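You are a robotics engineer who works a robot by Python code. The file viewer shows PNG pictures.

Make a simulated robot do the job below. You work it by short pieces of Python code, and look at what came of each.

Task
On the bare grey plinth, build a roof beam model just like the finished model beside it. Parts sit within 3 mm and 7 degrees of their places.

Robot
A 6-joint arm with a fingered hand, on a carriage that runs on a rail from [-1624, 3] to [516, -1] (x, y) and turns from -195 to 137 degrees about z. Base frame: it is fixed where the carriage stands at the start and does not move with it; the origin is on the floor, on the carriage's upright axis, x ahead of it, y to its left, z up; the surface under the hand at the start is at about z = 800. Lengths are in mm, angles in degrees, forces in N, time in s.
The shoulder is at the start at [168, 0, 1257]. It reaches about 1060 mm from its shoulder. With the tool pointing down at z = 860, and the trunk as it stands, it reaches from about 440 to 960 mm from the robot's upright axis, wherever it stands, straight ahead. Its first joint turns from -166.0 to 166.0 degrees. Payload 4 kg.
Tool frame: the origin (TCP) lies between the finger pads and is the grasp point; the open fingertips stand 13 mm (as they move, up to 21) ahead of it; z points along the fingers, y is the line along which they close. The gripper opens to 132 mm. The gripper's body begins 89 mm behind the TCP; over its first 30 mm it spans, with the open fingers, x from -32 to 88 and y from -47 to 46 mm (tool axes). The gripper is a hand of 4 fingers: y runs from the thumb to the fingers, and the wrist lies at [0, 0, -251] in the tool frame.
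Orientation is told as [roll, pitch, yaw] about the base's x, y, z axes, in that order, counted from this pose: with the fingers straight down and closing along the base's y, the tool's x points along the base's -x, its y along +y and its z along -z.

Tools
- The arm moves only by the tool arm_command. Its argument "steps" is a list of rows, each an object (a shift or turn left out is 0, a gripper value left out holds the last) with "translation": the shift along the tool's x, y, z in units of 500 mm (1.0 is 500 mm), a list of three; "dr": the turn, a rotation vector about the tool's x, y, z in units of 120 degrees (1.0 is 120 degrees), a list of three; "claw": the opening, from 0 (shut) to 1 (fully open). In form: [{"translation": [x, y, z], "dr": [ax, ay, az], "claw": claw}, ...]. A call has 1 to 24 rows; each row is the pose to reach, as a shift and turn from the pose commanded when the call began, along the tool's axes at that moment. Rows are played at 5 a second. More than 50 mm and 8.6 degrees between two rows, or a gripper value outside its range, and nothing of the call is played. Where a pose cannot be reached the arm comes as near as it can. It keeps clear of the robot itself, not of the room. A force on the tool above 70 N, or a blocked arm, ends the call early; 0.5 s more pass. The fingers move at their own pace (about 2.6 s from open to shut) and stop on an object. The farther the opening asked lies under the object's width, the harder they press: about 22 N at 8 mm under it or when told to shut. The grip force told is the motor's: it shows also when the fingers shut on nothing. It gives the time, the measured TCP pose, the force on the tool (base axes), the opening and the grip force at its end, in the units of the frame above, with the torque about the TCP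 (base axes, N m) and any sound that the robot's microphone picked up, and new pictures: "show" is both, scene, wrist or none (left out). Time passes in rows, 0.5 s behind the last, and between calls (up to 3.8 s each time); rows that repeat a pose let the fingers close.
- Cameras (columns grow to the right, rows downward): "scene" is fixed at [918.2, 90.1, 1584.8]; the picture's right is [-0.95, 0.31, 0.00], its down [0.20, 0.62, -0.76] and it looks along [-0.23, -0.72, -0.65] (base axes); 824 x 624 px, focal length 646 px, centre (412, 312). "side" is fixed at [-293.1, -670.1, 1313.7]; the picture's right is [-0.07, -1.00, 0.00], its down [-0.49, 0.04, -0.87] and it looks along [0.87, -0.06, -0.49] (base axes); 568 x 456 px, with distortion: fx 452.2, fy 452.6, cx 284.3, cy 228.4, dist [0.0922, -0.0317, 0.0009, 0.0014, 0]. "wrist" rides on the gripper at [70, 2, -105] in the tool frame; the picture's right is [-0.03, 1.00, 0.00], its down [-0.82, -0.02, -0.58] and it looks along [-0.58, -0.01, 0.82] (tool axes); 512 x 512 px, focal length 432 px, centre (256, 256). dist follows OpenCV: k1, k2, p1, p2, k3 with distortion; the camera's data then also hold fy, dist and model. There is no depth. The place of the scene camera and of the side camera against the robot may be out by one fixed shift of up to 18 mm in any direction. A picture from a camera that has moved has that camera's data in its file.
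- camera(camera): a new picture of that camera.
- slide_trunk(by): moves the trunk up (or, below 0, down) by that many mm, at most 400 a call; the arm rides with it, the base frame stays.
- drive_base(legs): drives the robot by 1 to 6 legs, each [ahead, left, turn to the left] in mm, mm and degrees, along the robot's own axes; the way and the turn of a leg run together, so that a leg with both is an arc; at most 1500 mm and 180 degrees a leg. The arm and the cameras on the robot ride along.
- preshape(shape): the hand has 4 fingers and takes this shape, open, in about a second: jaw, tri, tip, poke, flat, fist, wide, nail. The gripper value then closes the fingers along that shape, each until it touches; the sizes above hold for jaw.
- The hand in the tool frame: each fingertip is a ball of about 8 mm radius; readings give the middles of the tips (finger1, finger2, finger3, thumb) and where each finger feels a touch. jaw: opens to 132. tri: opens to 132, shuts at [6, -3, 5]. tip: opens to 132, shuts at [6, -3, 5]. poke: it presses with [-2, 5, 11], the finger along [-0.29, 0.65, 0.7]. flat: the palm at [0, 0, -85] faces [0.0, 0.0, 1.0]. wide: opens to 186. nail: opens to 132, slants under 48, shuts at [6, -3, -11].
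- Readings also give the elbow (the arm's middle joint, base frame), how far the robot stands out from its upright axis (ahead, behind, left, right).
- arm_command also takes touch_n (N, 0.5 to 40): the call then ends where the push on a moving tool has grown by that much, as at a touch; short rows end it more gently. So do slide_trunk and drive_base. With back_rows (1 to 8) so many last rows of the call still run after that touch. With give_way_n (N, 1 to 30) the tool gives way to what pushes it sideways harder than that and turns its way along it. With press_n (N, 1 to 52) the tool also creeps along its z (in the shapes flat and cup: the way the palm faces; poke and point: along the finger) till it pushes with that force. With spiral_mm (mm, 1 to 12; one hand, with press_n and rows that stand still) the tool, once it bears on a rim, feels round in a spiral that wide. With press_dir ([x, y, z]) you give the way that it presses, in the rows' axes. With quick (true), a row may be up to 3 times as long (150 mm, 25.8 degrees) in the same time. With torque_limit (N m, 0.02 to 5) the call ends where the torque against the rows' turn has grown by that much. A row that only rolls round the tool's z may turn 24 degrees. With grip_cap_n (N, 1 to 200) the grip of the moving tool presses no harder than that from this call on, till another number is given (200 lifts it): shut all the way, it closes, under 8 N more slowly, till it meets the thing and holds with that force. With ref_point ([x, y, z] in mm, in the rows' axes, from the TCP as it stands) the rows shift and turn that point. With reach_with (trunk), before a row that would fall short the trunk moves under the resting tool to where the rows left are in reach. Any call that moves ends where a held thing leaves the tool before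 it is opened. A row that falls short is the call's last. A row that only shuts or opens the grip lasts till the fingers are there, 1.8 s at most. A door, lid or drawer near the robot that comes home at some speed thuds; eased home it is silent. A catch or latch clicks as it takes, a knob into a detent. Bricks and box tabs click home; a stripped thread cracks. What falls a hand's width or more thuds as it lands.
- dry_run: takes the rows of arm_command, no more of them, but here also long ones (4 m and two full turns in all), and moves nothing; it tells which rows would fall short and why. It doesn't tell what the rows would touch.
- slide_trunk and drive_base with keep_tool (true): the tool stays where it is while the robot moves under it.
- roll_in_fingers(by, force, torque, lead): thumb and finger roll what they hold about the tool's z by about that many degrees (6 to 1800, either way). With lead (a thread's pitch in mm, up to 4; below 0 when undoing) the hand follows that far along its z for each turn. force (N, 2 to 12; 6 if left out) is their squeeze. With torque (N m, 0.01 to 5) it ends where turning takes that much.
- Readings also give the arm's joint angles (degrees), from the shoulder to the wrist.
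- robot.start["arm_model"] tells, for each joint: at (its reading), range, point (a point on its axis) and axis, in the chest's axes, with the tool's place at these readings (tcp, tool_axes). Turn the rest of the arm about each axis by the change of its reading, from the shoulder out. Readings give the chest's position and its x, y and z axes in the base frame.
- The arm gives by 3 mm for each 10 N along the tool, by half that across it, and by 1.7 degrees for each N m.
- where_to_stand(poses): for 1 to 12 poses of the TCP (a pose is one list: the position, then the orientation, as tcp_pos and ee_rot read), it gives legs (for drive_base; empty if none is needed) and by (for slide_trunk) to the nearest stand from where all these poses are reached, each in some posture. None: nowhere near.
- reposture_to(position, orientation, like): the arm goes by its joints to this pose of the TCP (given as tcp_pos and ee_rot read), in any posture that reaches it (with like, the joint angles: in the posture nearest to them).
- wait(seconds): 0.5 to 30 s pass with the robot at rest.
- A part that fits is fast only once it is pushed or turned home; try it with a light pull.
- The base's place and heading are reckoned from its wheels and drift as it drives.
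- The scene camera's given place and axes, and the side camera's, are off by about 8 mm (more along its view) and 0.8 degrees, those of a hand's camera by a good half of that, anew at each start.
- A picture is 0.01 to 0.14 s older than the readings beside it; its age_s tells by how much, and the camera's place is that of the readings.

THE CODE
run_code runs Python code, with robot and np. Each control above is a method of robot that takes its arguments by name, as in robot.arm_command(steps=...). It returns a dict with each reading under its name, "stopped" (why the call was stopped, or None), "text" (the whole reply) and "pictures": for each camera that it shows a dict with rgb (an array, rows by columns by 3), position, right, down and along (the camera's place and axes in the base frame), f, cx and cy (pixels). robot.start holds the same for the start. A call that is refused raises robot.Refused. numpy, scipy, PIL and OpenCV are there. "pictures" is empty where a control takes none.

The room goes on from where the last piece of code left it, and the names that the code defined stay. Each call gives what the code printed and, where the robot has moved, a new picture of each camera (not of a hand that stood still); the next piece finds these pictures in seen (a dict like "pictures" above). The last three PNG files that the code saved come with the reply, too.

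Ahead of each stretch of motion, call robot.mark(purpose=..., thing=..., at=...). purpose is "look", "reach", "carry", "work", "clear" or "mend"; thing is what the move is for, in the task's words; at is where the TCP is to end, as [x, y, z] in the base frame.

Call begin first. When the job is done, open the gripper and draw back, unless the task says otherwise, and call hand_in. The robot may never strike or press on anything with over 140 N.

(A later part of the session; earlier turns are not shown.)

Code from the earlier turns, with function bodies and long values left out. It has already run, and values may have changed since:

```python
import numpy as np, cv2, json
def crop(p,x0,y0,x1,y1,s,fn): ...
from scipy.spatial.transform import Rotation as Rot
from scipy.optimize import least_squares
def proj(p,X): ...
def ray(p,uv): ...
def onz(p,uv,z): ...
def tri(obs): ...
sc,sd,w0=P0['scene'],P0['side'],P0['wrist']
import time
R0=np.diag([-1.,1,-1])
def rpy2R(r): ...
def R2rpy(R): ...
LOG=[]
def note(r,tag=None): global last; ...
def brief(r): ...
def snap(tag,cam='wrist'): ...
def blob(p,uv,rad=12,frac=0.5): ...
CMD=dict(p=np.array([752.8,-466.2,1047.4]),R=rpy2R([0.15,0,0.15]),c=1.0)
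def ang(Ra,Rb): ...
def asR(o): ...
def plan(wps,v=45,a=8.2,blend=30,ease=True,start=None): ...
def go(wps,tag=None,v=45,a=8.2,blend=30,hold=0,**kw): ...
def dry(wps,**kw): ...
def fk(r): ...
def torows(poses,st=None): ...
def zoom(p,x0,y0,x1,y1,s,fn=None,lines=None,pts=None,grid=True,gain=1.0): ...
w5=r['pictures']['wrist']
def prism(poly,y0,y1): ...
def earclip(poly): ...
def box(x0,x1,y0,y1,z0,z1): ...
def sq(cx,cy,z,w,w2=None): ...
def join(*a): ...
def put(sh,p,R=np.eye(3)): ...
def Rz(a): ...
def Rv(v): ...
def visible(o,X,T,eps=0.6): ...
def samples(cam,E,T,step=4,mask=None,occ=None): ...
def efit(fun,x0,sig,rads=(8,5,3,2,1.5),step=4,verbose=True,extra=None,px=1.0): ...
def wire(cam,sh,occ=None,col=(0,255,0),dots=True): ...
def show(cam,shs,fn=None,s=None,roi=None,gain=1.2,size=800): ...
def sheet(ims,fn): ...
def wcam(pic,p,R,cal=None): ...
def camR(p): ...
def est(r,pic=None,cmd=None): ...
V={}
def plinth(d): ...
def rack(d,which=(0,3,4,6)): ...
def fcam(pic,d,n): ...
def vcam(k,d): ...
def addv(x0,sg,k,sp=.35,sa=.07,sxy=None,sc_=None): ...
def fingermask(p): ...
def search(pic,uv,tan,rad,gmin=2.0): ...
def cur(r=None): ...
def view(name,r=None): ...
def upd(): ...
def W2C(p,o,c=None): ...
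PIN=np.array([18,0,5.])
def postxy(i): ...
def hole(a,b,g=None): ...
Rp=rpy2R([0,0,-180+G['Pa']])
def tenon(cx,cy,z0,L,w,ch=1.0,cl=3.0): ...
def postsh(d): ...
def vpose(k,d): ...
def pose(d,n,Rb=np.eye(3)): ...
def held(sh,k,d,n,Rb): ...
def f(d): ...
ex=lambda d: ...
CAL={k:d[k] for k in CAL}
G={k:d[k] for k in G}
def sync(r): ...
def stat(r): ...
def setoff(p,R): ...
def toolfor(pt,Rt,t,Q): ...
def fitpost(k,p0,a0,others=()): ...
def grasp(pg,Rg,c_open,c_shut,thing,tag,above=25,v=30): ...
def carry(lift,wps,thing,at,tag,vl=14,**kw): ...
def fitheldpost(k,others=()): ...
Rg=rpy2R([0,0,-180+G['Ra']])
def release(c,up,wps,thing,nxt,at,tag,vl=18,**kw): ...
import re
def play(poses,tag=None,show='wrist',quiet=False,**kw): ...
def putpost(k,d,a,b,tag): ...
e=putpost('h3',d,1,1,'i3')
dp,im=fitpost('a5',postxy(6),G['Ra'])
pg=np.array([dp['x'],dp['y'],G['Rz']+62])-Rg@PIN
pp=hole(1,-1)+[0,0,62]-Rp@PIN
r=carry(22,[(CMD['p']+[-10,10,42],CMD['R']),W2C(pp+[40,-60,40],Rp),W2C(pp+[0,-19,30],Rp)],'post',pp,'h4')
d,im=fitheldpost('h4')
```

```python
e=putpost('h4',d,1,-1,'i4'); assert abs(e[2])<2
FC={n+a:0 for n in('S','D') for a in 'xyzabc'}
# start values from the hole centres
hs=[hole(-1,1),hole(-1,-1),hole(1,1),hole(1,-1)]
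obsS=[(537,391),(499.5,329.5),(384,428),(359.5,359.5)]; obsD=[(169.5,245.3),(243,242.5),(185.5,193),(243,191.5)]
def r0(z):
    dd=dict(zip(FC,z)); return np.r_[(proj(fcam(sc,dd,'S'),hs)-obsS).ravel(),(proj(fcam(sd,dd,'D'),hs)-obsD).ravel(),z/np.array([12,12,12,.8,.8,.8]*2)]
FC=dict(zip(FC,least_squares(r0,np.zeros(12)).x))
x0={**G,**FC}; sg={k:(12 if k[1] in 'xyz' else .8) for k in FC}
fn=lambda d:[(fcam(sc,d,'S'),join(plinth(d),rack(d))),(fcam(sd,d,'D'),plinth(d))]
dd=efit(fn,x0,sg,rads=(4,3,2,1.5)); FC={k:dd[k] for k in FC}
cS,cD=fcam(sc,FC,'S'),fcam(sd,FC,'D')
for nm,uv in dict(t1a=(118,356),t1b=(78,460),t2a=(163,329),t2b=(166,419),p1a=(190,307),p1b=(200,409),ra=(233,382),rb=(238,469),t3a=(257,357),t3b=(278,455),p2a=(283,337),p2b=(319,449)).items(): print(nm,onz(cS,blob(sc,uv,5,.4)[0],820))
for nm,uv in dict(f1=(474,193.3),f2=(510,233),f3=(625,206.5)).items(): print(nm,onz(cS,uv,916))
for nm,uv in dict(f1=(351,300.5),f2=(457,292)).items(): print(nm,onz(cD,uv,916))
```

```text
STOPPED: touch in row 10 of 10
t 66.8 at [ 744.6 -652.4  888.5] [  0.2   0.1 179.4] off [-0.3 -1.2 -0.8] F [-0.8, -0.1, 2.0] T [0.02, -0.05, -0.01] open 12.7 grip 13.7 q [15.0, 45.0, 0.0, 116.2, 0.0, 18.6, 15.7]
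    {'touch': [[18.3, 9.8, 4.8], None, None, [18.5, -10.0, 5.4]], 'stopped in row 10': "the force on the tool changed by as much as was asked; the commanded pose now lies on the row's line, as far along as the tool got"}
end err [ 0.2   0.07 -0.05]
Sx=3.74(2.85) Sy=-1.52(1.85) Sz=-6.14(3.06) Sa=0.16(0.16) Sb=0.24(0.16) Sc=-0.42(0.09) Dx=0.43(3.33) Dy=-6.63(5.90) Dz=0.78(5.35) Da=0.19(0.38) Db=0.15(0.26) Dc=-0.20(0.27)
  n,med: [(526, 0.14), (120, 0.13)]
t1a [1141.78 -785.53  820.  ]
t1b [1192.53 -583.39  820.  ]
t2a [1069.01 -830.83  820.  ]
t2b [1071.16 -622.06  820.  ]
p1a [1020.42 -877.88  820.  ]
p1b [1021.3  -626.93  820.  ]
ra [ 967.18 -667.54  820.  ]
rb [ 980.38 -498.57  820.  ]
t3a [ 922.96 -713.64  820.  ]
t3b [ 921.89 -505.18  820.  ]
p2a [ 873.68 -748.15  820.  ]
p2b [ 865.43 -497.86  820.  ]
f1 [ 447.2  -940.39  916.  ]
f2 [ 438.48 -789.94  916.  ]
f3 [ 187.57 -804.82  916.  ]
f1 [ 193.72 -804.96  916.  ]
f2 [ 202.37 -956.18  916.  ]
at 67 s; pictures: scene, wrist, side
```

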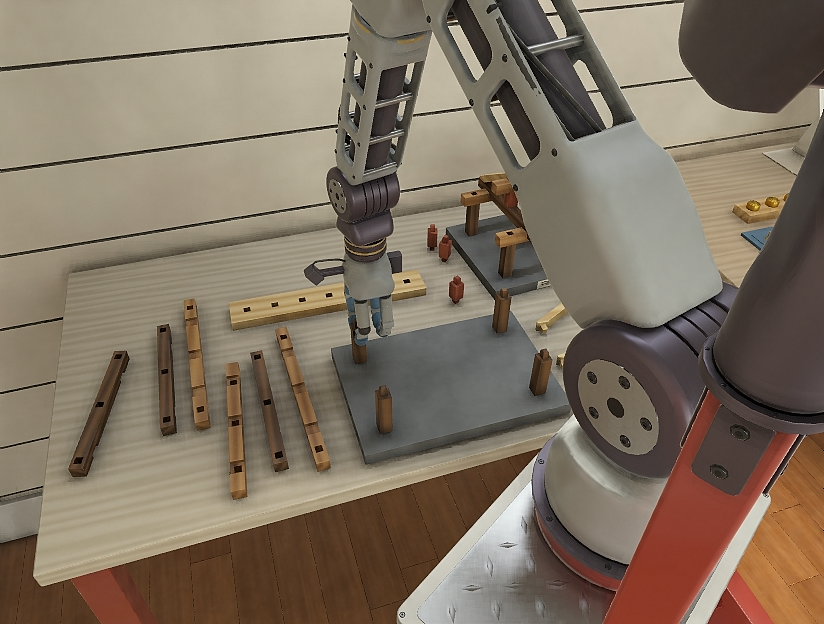

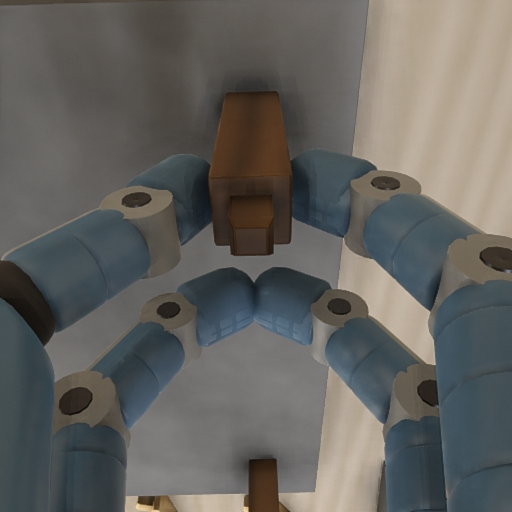

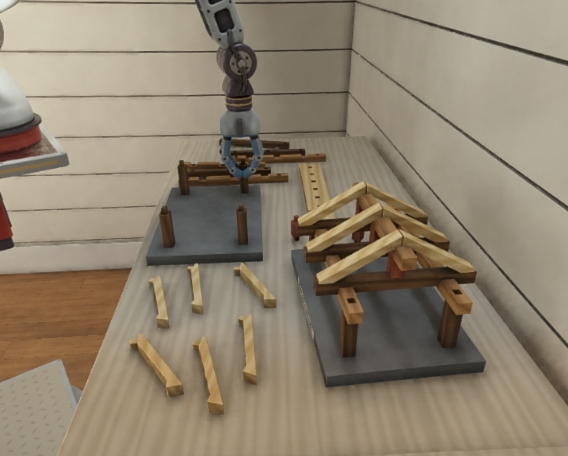

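```python
def platesh(d):
    L,h,n,e=d['aL']/2,d['ah'],d['an']/2,d['ad']; P=[(-L,0),(L,0),(L,h)]
    for c in (d['s1'],d['s0'],-d['s2']): P+=[(c+n,h),(c+n,h-e),(c-n,h-e),(c-n,h)]
    return join(prism(P+[(-L,h)],-d['aw']/2,d['aw']/2),sq(d['HX'],0,h,d['MW']),sq(-d['HX'],0,h,d['MW']))
def tiesh(d):
    L,h,n,e=d['bL']/2,d['bh'],d['bn']/2,d['bd']; P=[(-L,0)]
    for c in (-d['HY'],d['HY']): P+=[(c-n,0),(c-n,e),(c+n,e),(c+n,0)]
    return join(prism(P+[(L,0),(L,h),(-L,h)],-d['bw']/2,d['bw']/2),*[sq(c,0,h,d['MW']) for c in(-d['bm'],0,d['bm'])])
def ridgesh(d):
    L,h,n,e=d['cL']/2,d['chh'],d['cn']/2,d['cd']; P=[(-L,0),(L,0),(L,h)]
    for c in (d['s1'],d['s0'],-d['s2']): P+=[(c+n,h),(c+n,h-e),(c-n,h-e),(c-n,h)]
    return join(prism(P+[(-L,h)],-d['cw']/2,d['cw']/2),*[sq(c,0,h-e,d['MW']) for c in(d['s1'],d['s0'],-d['s2'])])
G.update(aL=296,ah=20,aw=20,an=21.5,ad=6,s1=85,s0=0,s2=85,MW=11,bL=232,bh=20,bw=20,bn=21.5,bd=6,bm=104,cL=236,chh=20,cw=20,cn=17.5,cd=5,TZ=800.4)
B={}
for nm,(a,b) in dict(t1=((1141.8,-785.5),(1192.5,-583.4)),t2=((1069,-830.8),(1071.2,-622)),t3=((923,-713.6),(921.9,-505.2)),p1=((1020.4,-877.9),(1021.3,-626.9)),p2=((873.7,-748.2),(865.4,-497.9)),rr=((967,-672),(980.4,-503))).items():
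    B.update({nm+'x':(a[0]+b[0])/2,nm+'y':(a[1]+b[1])/2,nm+'a':np.degrees(np.arctan2(b[1]-a[1],b[0]-a[0]))})
SH=dict(t=tiesh,p=platesh,r=ridgesh)
def loose(d,names):
    c={k:SH[k](d) for k in set(n[0] for n in names)}
    return join(*[put(c[n[0]],[d[n+'x'],d[n+'y'],d['TZ']],d[n+'a']) for n in names])
ALLB=['t1','t2','t3','p1','p2','rr']
x0={**G,**B,**FC,**CAL}; sg={k:(3 if k[-1] in 'xy' else 1) for k in B}
sg.update({k:2 for k in 'aL ah aw an ad s1 s0 s2 bL bh bw bn bd bm cL chh cw cn cd'.split()}); sg.update(MW=.5,TZ=.5); sg.update({k:(3 if k[1] in 'xyz' else .3) for k in FC if k[0]=='S'})
ks=['w1','w2','w3','w4']
for k in ks: addv(x0,sg,k,**(dict(sxy=2,sc_=.2) if k in('w0','w1','w2') else {}))
def fn(d):
    sh=join(loose(d,ALLB),plinth(d))
    return [(fcam(sc,d,'S'),join(sh,rack(d)))]+[(vcam(k,d),sh) for k in ks]
t0=time.time(); dd=efit(fn,x0,sg,rads=(4,3,2,1.5),step=5); print(time.time()-t0)
_=show(vcam('w3',dd),loose(dd,ALLB),'a.png',size=1000); _=show(fcam(sc,dd,'S'),loose(dd,ALLB),'b.png',size=1000)
```

```text
aL=299.22(0.61) ah=19.28(0.20) aw=19.73(0.16) an=21.32(0.25) ad=6.25(0.25) s1=84.99(0.31) s0=-0.01(0.31) s2=85.05(0.48) MW=10.83(0.22) bL=235.44(0.61) bh=19.20(0.20) bw=19.86(0.24) bn=21.89(1.12) bd=5.74(0.46) bm=103.99(0.35) cL=235.86(1.94) chh=19.33(0.27) cw=19.78(0.25) cn=20.85(0.39) cd=6.04(0.27) TZ=800.51(0.29) t1x=1167.33(0.48) t1y=-684.24(0.53) t1a=75.81(0.18) t2x=1070.15(0.38) t2y=-726.01(0.51) t2a=89.39(0.18) t3x=922.52(0.26) t3y=-609.32(0.34) t3a=90.20(0.11) p1x=1021.06(0.35) p1y=-751.87(0.42) p1a=89.74(0.14) p2x=869.15(0.20) p2y=-623.11(0.31) p2a=91.84(0.07) rrx=974.35(0.31) rry=-588.17(0.40) rra=85.42(0.11) Sx=3.93(1.51) Sy=-1.99(1.07) Sz=-5.69(1.49) Sa=0.20(0.08) Sb=0.25(0.08) Sc=-0.41(0.05)
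  n,med: [(911, 0.13), (755, 0.16), (742, 0.15), (737, 0.16), (190, 0.14)]
13.879782915115356
at 67 s; pictures: a.png, b.png
```

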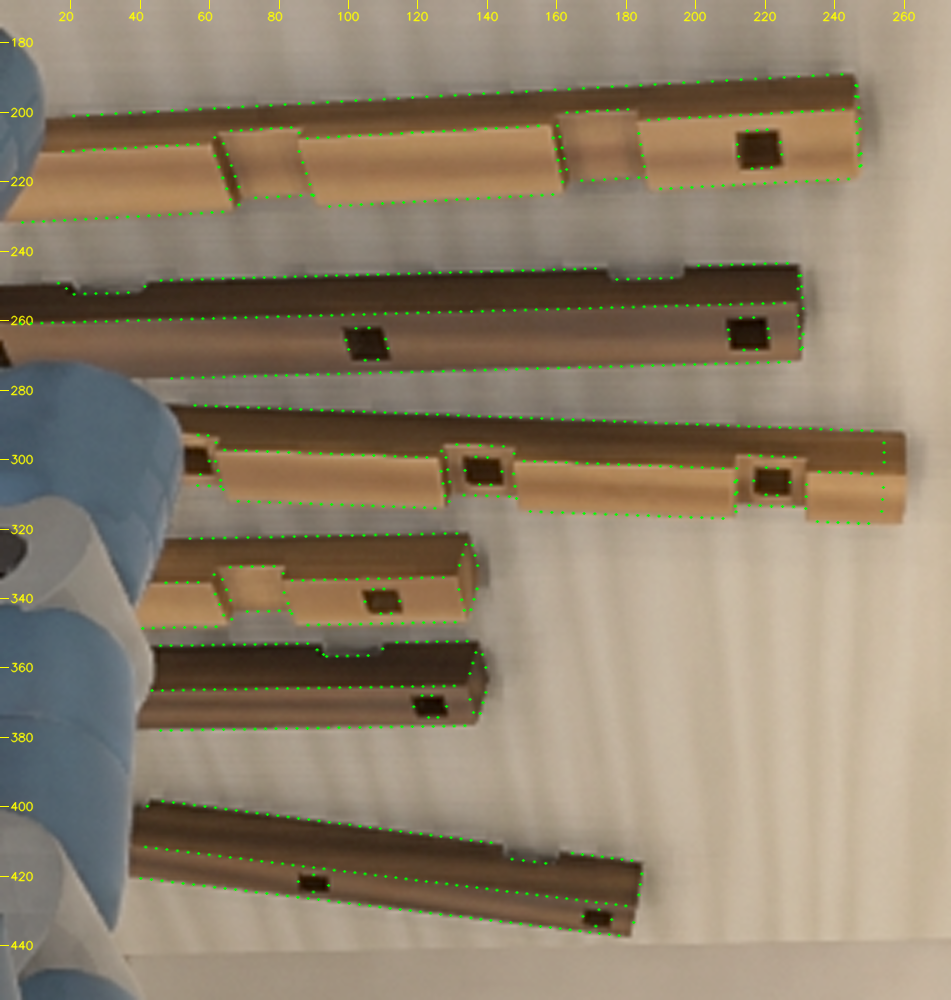

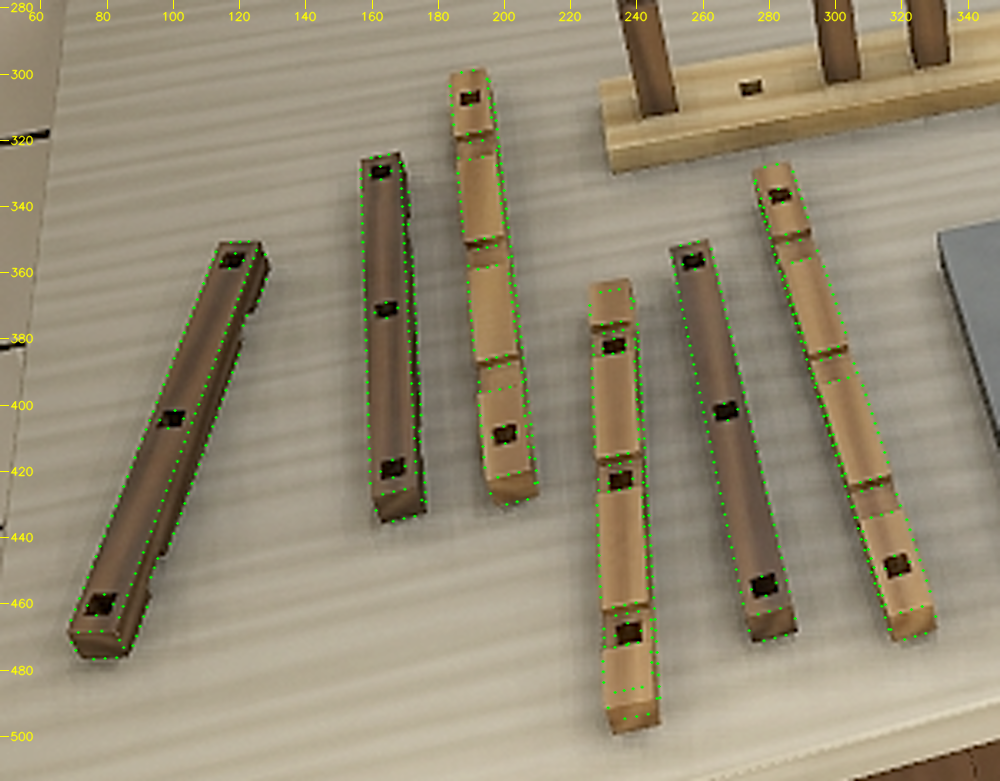

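```python
B={k:dd[k] for k in B}; FC={k:dd[k] for k in FC}
G.update({k:dd[k] for k in 'aL ah aw an ad bL bh bw bn bd bm chh cw cn cd MW TZ'.split()}); G.update(cL=249.5,s1=85,s2=85,s0=0,bn=21.2)
cS,cD=fcam(sc,FC,'S'),fcam(sd,FC,'D')
cT=wcam(w5,np.zeros(3),np.eye(3))
def onx(c,uv,x):
    d=ray(c,uv); return c['position']+d*(x-c['position'][0])/d[0]
for nm,uv,x in (('o50 fr',(453.5,186),28),('o50 fl',(67,203),28),('o50 rr',(423.5,308),-8),('o50 rl',(84.5,316),-8),('o50 rl mid',(11,417),-8),('o40 fr',(433,184),28),('o40 rl',(101,313),-8),('o40 rl mid',(25,411),-8),('shut fr',(385,183),28),('shut fr mid',(497,257),28),('shut rl',(169,310),-8),('shut rl mid',(75,400),-8)):
    print(nm,onx(cT,uv,x))
def kingsh(d,both=True):
    a=[box(-d['kw']/2,d['kw']/2,-d['kw']/2,d['kw']/2,0,d['kh']),tenon(0,0,d['kh'],d['ktl'],d['tw'],d['ch'],d['cl'])]
    if both: a.append(tenon(0,0,0,-d['kbl'],d['tw'],d['ch'],d['cl']))
    return join(*a)
def rafpoly(d):
    "x from the tenon's axis toward the ridge, z from the foot's underside"
    k=np.tan(np.radians(d['sl'])); x0,x1=-d['f0'],d['rl']
    return [(x0,0),(d['f1'],0),(d['f1']+d['sh']/k,d['sh']),(x1,d['sh']),(x1,d['z0']+(x1-x0)*k),(x0,d['z0'])]
def rafsh(d): return join(prism(rafpoly(d),-d['rw']/2,d['rw']/2),tenon(0,0,0,-d['rtl'],d['tw'],d['ch'],d['cl']))
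G.update(kw=19.5,kh=34,ktl=12,kbl=12,sl=28,f0=12,f1=10,rl=103.5,sh=46,z0=3,rw=19,rtl=12)
def levels(d):
    zp=d['ph']+.3; zt=zp+20-12; zk=zt+20; zr=zk+d['kh']; return zp,zt,zk,zr
def model(d,posts=True,plates=(1,-1),ties=(-1,0,1),kings=(-1,0,1),ridge=True,rafs=[(i,s) for i in(-1,0,1) for s in(1,-1)],base=True):
    zp,zt,zk,zr=levels(d); A=[]
    if base: A.append(plinth({**d,'Px':0,'Py':0,'Pz':0,'Pa':0}))
    if posts:
        ps=postsh(d); A+=[put(ps,[a*d['HX'],b*d['HY'],0]) for a in(-1,1) for b in(-1,1)]
    if plates: ps=platesh(d); A+=[put(ps,[0,b*d['HY'],zp]) for b in plates]
    if ties: ps=tiesh(d); A+=[put(ps,[i*85,0,zt],90) for i in ties]
    if kings: ps=kingsh(d,False); A+=[put(ps,[i*85,0,zk]) for i in kings]
    if ridge: A.append(put(ridgesh(d),[0,0,zr]))
    if rafs: ps=rafsh(d); A+=[put(ps,[i*85,s*104,zk],-90*s) for i,s in rafs]
    return join(*A)
FM=dict(Fx=319,Fy=-873,Fz=821.6,Fa=3.4)
sh=put(model(G),[FM['Fx'],FM['Fy'],FM['Fz']],FM['Fa'])
_=show(cD,sh,'a.png',size=1100); _=show(cS,sh,'b.png',size=1100)
```

```text
o50 fr [ 28.    45.16 -13.69]
o50 fl [ 28.   -39.31 -16.86]
o50 rr [ -8.    45.67 -13.75]
o50 rl [ -8.   -45.72 -13.7 ]
o50 rl mid [ -8.   -51.6  -44.52]
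o40 fr [ 28.    41.09 -12.44]
o40 rl [ -8.   -41.54 -12.66]
o40 rl mid [ -8.   -49.21 -43.12]
shut fr [ 28.   30.7 -11.3]
shut fr mid [ 28.    42.32 -40.56]
shut rl [ -8.   -23.06 -12.11]
shut rl mid [ -8.   -39.26 -40.59]
at 67 s; pictures: a.png, b.png
```

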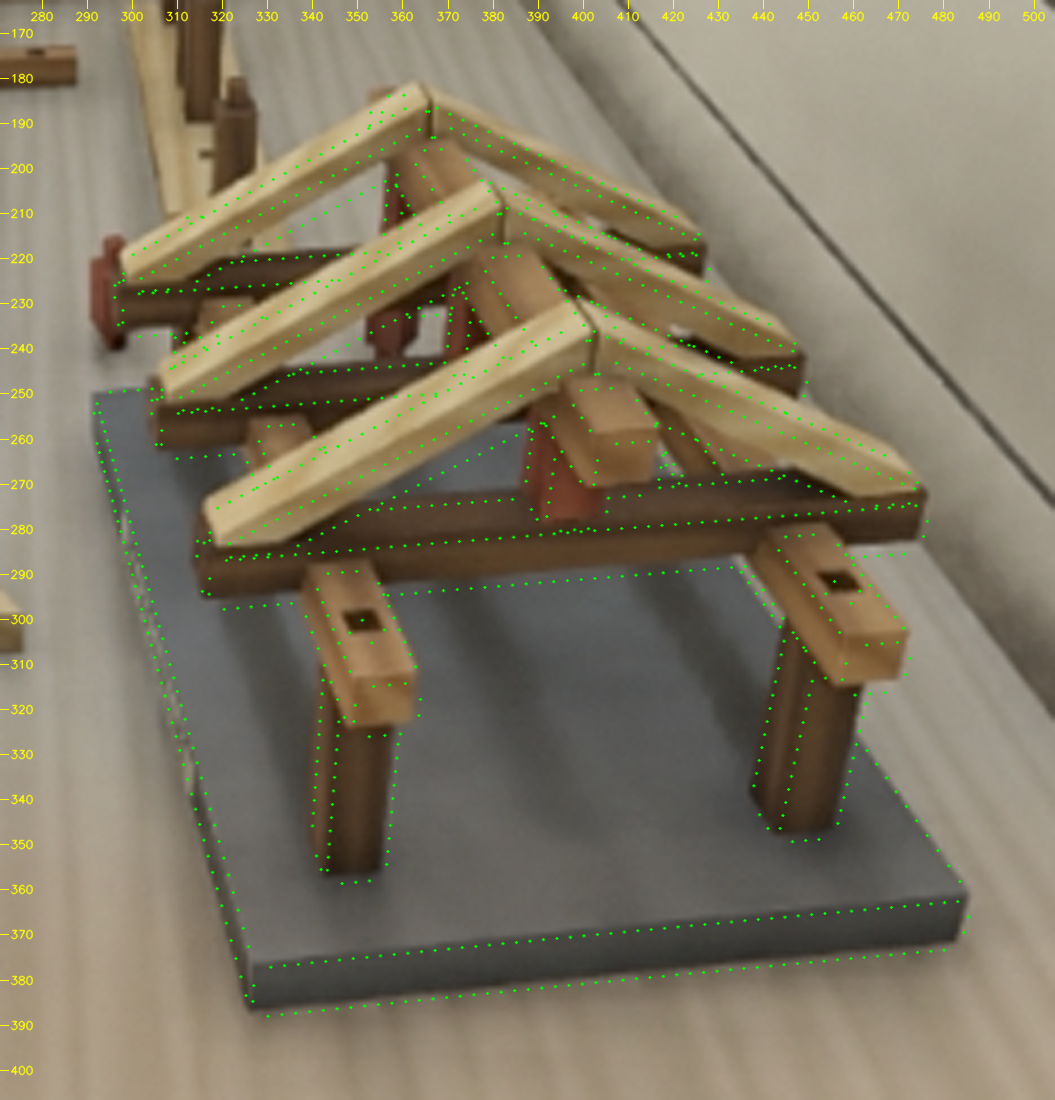

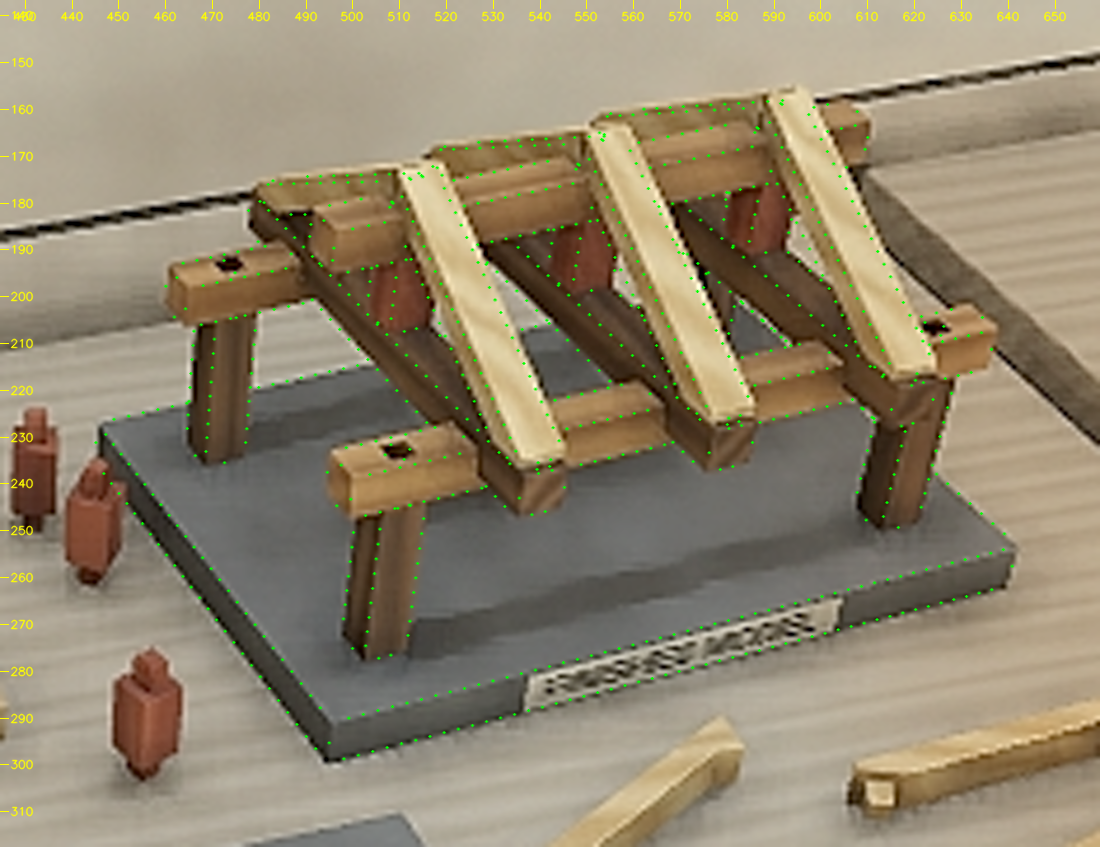

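```python
def beamgrasp(n,h=12,dx=0):
    a=B[n+'a']; R=rpy2R([0,0,a-180]); return np.array([B[n+'x'],B[n+'y'],G['TZ']+h+5])+R@[dx,0,0],R
pg,Rg=beamgrasp('p2')
r=release(.28,36,[(CMD['p']+[10,0,50],CMD['R']),W2C(pg+[-25,0,120],Rz(-15)@Rg,.24),W2C(pg+[0,0,55],Rg,.21)],'post','plate',pg,'a6'); view('a6')
def fitloose(k,n,others):
    x0={**G,**B}; sg={n+'x':2,n+'y':2,n+'a':.7,'TZ':1}; c=wcam(*V[k])
    for o in others: sg.update({o+'x':2,o+'y':2,o+'a':.7})
    fn=lambda d:[(c,loose(d,[n]+others))]
    d=efit(fn,x0,sg,rads=(7,4,3,2,1.5)); return d,show(c,fn(d)[0][1],roi=(0,0,512,512),s=1.6)
dp,im=fitloose('a6','p2',['t3']); sheet([im],'a.png')
```

```text
t 72.0 at [ 869.1 -622.1  872.7] [  0.1  -0.2 -88.3] off [-0.5 -0.3 -0.6] F [-0.6, 0.5, -0.2] T [-0.02, 0.01, 0.0] open 26.3 grip 0.1 q [0.5, 48.2, 0.0, 112.3, 0.2, 19.3, -62.2]
TZ=800.58(0.24) t3x=922.90(0.11) t3y=-609.38(0.19) t3a=90.31(0.10) p2x=869.78(0.07) p2y=-623.02(0.18) p2a=91.83(0.06)
  n,med: [(390, 0.23)]
at 72 s; pictures: scene, wrist, side, a.png
```

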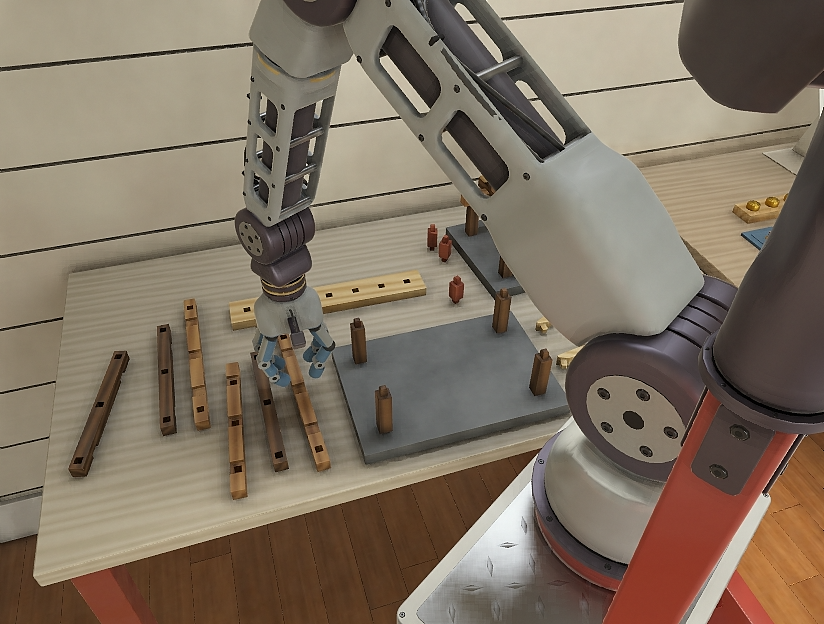

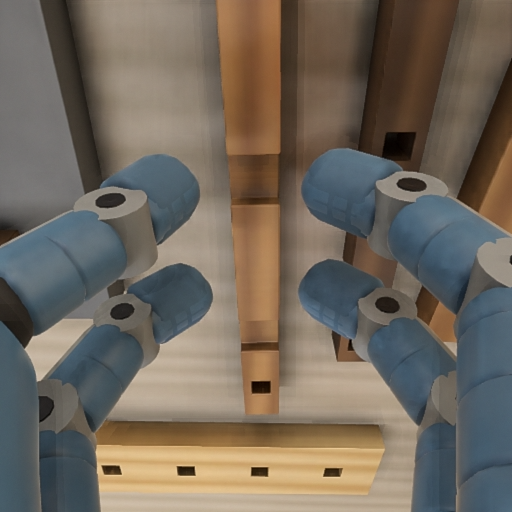

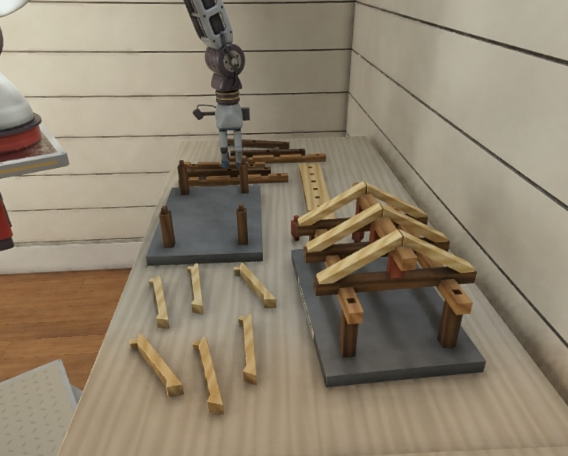

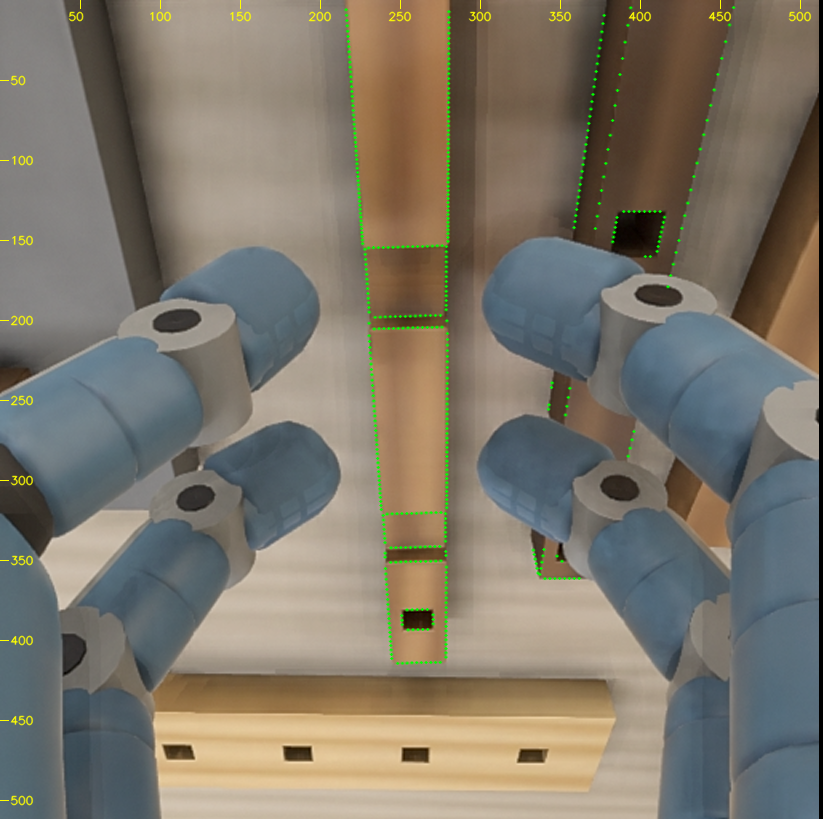

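```python
for k in ('p2x','p2y','p2a'): B[k]=dp[k]
upd(); pg,Rg=beamgrasp('p2')
r=grasp(pg,Rg,.215,.04,'plate','g5'); print(r['fingertips']); assert all(r['touch'])
zp,zt,zk,zr=levels(G); print(levels(G))
def M2W(v): return np.array([G['Px'],G['Py'],G['Pz']])+Rz(G['Pa'])@np.array(v,float)
pp=M2W([0,-75,zp+17])
r=carry(20,[(CMD['p']+[0,0,135],CMD['R']),W2C(pp+[60,-20,40],Rp),W2C(pp+[0,-20,28],Rp)],'plate',pp,'h5',blend=20); view('h5')
STATE=dict(plates=(),ties=(),kings=(),ridge=False,rafs=())
def built(d=None): return put(model(d or G,**STATE),[G['Px'],G['Py'],G['Pz']],G['Pa'])
def fitheld(k,sh,t0,Rb,sgH=None,roi=(0,0,512,512),s=1.7,rads=(7,4,3,2,1.5)):
    x0={**CAL,'Hx':t0[0],'Hy':t0[1],'Hz':t0[2],'Ha':0,'Hb':0,'Hc':0}; sg=dict(Hx=2,Hy=2,Hz=1.5,Ha=3,Hb=2,Hc=2); sg.update(sgH or {}); addv(x0,sg,k,sp=.8,sxy=1.2,sa=.12)
    bs=built(); fn=lambda d:[(vcam(k,d),join(bs,held(sh,k,d,'H',Rb)))]
    d=efit(fn,x0,sg,rads=rads); print('  view corr',vpose(k,d)[0]-V[k][1],[round(d['_'+k+a],2) for a in 'abc'])
    return d,show(vcam(k,d),fn(d)[0][1],roi=roi,s=s)
Rb=np.diag([1.,-1,-1])
d,im=fitheld('h5',platesh(G),[0,0,17],Rb); sheet([im],'a.png')
```

```text
t 74.3 at [ 871.  -624.   818.4] [  0.1  -0.1 -88.2] off [ 0.7 -1.2  0.3] F [0.6, 0.0, 0.5] T [0.05, -0.03, -0.02] open 15.2 grip 21.5 q [0.4, 55.1, 0.0, 109.5, 0.2, 15.2, -62.2]
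    {'touch': [[19.4, 10.7, 5.0], [-18.0, 9.8, 4.9], [-18.6, -9.1, 5.3], [17.8, -9.0, 4.6]]}
[[18.4, 15.5, 5.5], [-17.7, 14.7, 5.3], [-17.8, -15.2, 5.5], [18.6, -14.4, 5.1]]
(np.float64(74.67078339477267), np.float64(82.67078339477267), np.float64(102.67078339477267), np.float64(136.67078339477268))
t 78.7 at [ 638.8 -672.   941.3] [ -0.2  -0.2 179.5] off [-0.3 -0.3 -0.6] F [0.5, 0.4, -0.3] T [0.02, 0.03, -0.03] open 15.1 grip 22.0 q [27.6, 38.9, 0.0, 116.2, -0.4, 25.1, 3.4]
    {'touch': [[17.7, 10.0, 4.2], [-18.3, 10.2, 5.4], [-17.7, -9.4, 5.3], [17.7, -10.5, 4.6]]}
Hx=1.19(0.31) Hy=-0.03(0.21) Hz=19.05(0.37) Ha=0.18(0.72) Hb=-0.28(0.14) Hc=0.83(0.04)
  n,med: [(329, 0.23)]
  view corr [ 0.07  0.08 -0.18] [np.float64(0.0), np.float64(0.01), np.float64(-0.01)]
at 79 s; pictures: scene, wrist, side, a.png
```

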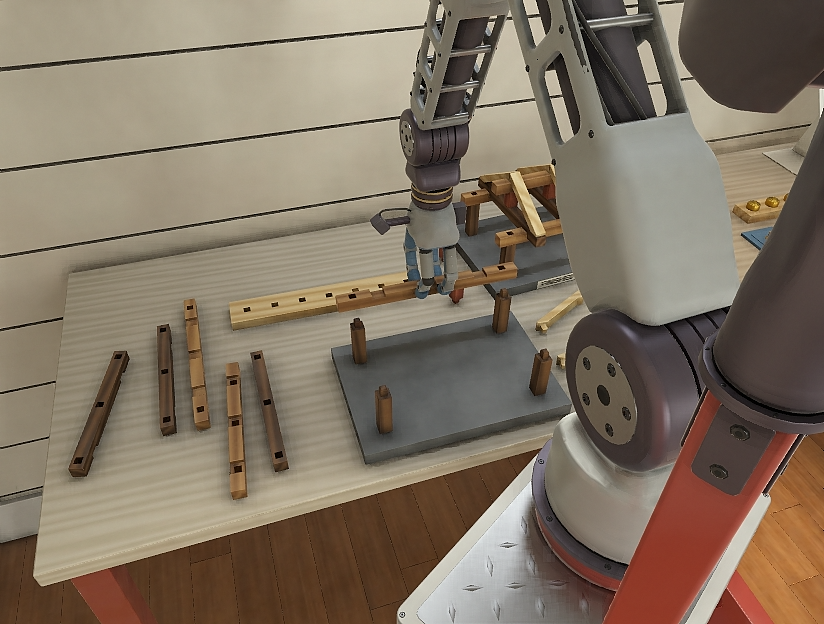

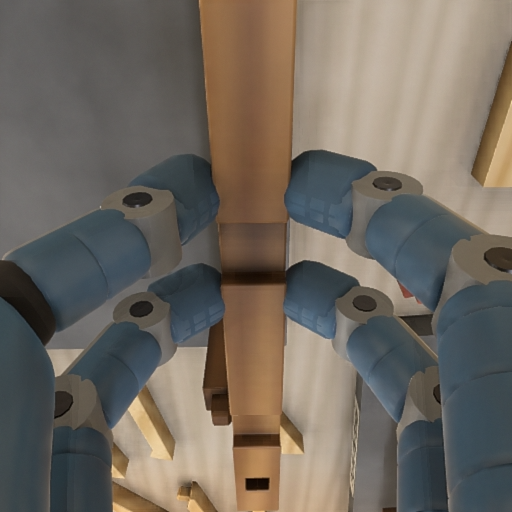

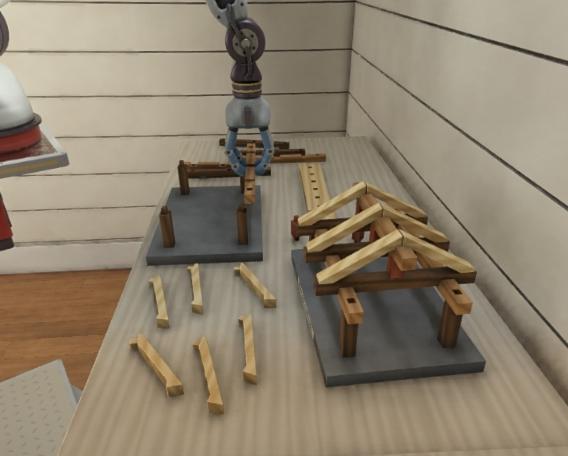

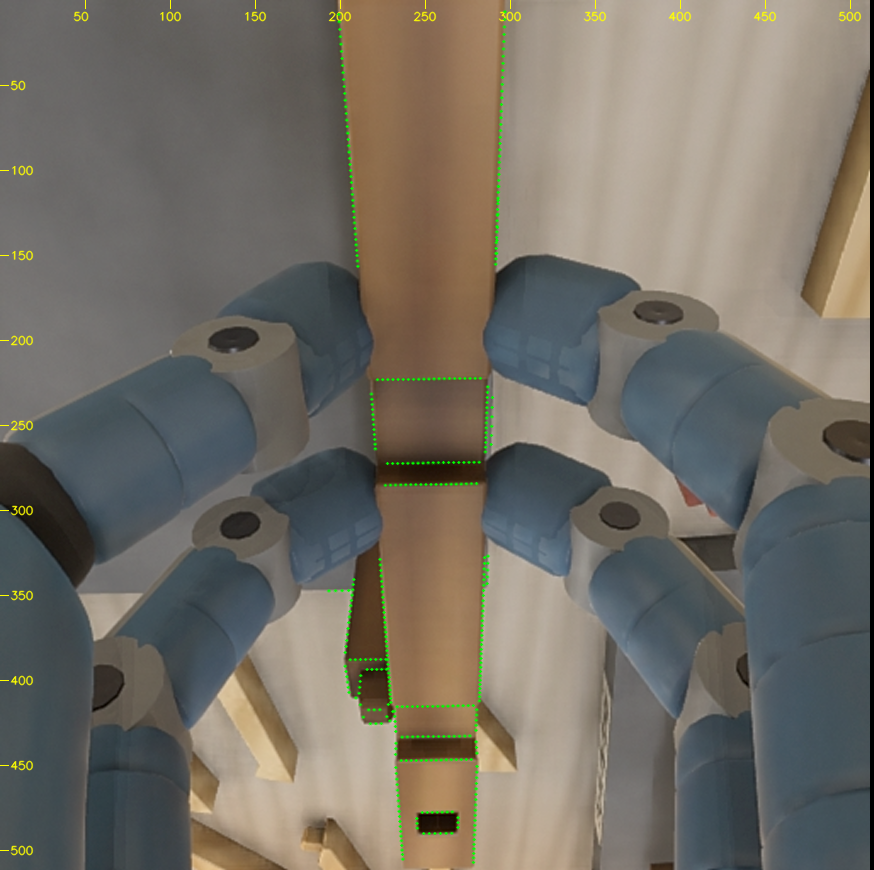

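```python
def place(k,d,Rb,pt,Rt,thing,tag,up=19,over=3,touch=6,keep_tilt=False,v=6):
    setoff(*vpose(k,d)); t,Q=pose(d,'H',Rb); pT,RT=toolfor(pt,Rt,t,Q)
    if keep_tilt:
        Rn=vpose(k,d)[1]; e=Rot.from_matrix(RT@Rn.T).as_rotvec(); RT=Rot.from_rotvec([0,0,e[2]]).as_matrix()@Rn; pT=pt-RT@t
    print('target',pT,R2rpy(RT)); robot.mark(purpose='carry',thing=thing,at=pT.round(1).tolist())
    ps=plan([W2C(pT+[0,0,up+4],RT),W2C(pT+[0,0,up],RT),W2C(pT+[0,0,-over],RT)],v=v,blend=6)
    r=play(ps,tag,touch_n=touch); e=cur()[0]-pT; print('end err',e); return e
d['Ha']=0
e=place('h5',d,Rb,M2W([0,-75,zp+.3]),Rz(G['Pa']),'plate','i5')
view('i5'); d2,im=fitheld('i5',platesh(G),[d['Hx'],d['Hy'],d['Hz']],Rb,s=1.3); print(vpose('i5',d2)[0]+vpose('i5',d2)[1]@pose(d2,'H',Rb)[0]-M2W([0,-75,zp]))
sheet([im,zoom(robot.camera(camera='scene')['pictures']['scene'],320,250,560,400,3.5)],'a.png')
```

```text
target [ 637.29 -652.01  915.61] [   0.      0.28 -179.95]
STOPPED: touch in row 9 of 9
t 81.3 at [ 638.4 -651.9  917.1] [ -0.1   0.3 180. ] off [ 0.9 -0.2 -0.8] F [0.5, 0.1, 0.3] T [0.0, -0.08, -0.01] open 15.2 grip 22.0 q [27.8, 40.5, 0.0, 119.6, 0.9, 19.9, 1.6]
    {'touch': [[17.9, 10.0, 3.7], [-17.8, 10.4, 4.7], [-17.4, -9.7, 4.7], [18.3, -10.1, 5.1]], 'stopped in row 9': "the force on the tool changed by as much as was asked; the commanded pose now lies on the row's line, as far along as the tool got"}
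end err [1.15 0.07 1.53]
Hx=1.19(0.29) Hy=0.05(0.19) Hz=19.08(0.35) Ha=-0.29(0.65) Hb=-0.19(0.13) Hc=0.70(0.04)
  n,med: [(314, 0.16)]
  view corr [ 0.02 -0.09 -0.  ] [np.float64(-0.0), np.float64(0.0), np.float64(0.0)]
[ 1.19 -0.07  1.8 ]
at 81 s; pictures: scene, wrist, side, a.png
```

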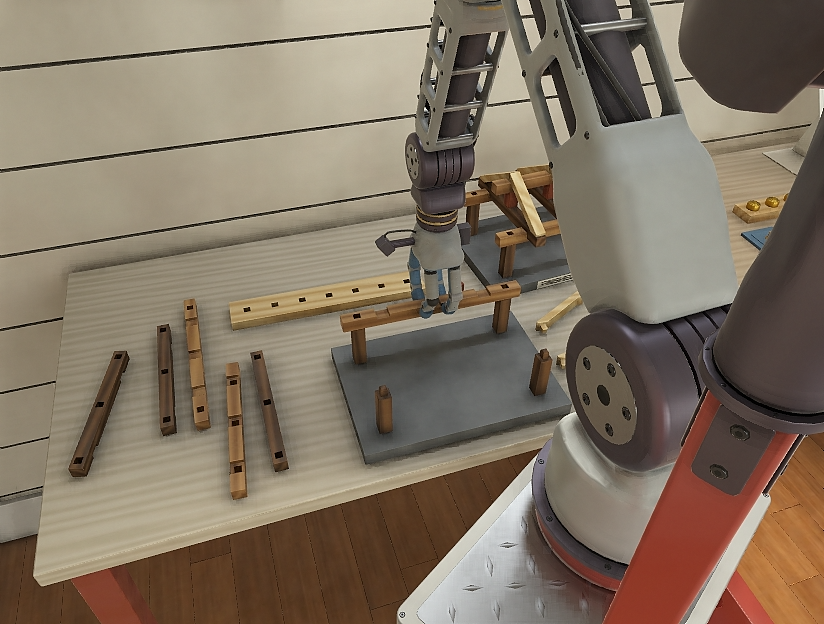

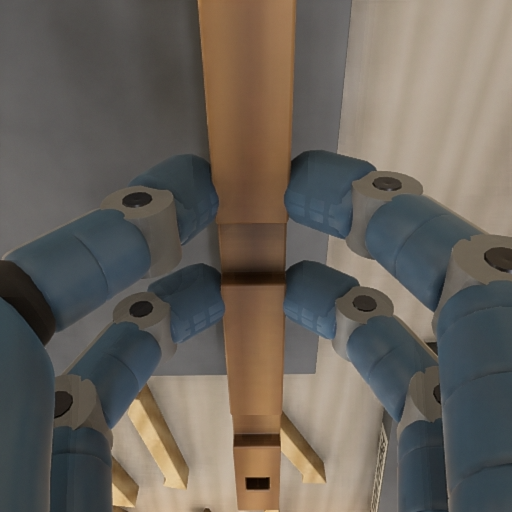

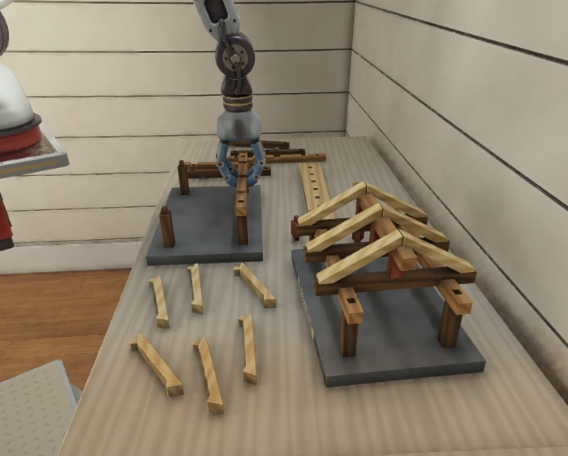

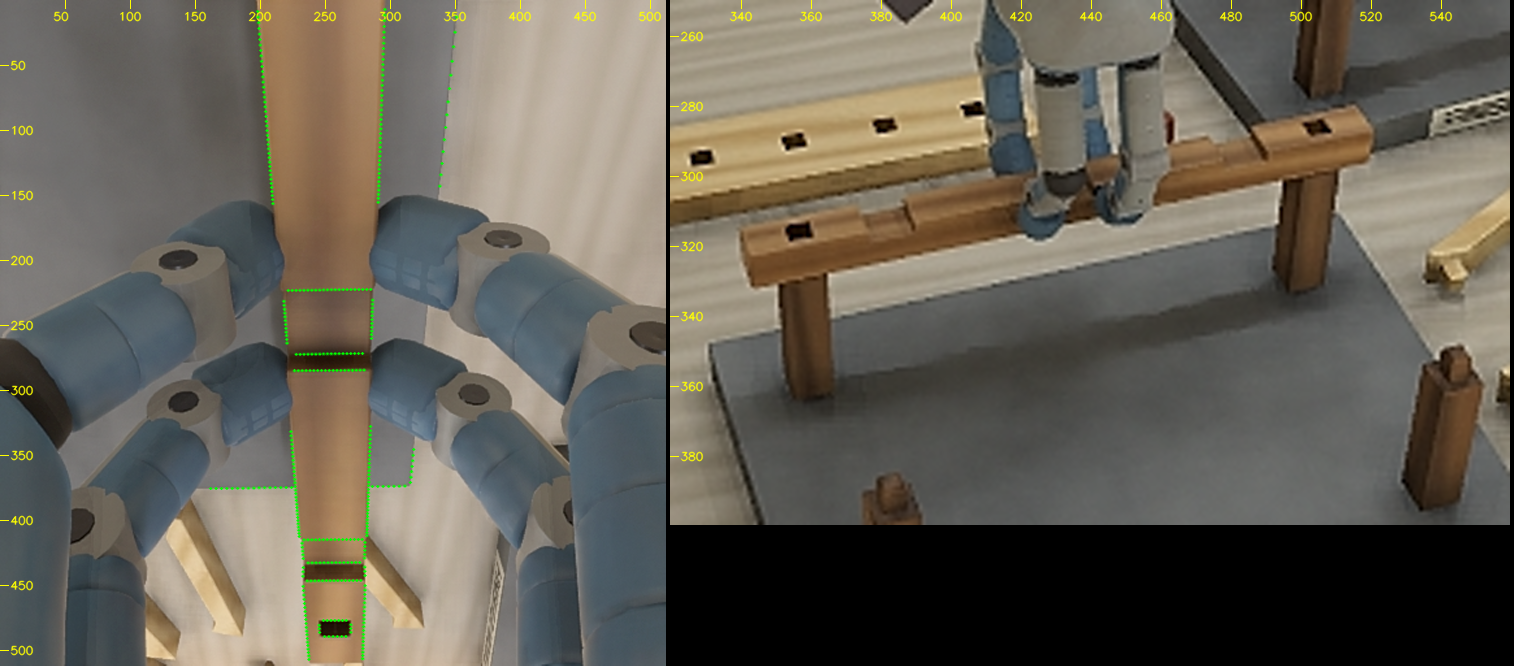

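```python
STATE['plates']=(-1,)
pg,Rg=beamgrasp('p1')
r=release(.25,24,[(CMD['p']+[20,0,38],CMD['R']),W2C([860,-700,950],[0,0,-125],.22),W2C(pg+[0,0,70],Rg,.21),W2C(pg+[0,0,50],Rg,.21)],'plate','plate',pg,'a7'); view('a7')
dp,im=fitloose('a7','p1',['t2','rr']); sheet([im],'a.png'); print({k:round(B[k],2) for k in B if k[:2] in('p1','t2','rr')})
```

```text
t 86.2 at [1023.5 -754.7  865. ] [ -0.1   0.2 -90.3] off [ 2.2 -3.  -3.3] F [0.1, -0.5, -1.1] T [0.0, 0.02, 0.01] open 28.5 grip 0.1 q [-5.1, 66.0, 0.0, 67.8, 0.0, 46.4, -54.4]
TZ=800.55(0.22) t2x=1070.85(0.09) t2y=-726.25(0.12) t2a=89.45(0.12) p1x=1022.04(0.06) p1y=-751.84(0.22) p1a=89.75(0.06) rrx=975.25(0.90) rry=-588.57(0.14) rra=85.60(0.45)
  n,med: [(453, 0.19)]
{'t2x': np.float64(1070.15), 't2y': np.float64(-726.01), 't2a': np.float64(89.39), 'p1x': np.float64(1021.06), 'p1y': np.float64(-751.87), 'p1a': np.float64(89.74), 'rrx': np.float64(974.35), 'rry': np.float64(-588.17), 'rra': np.float64(85.42)}
at 86 s; pictures: scene, wrist, side, a.png
```

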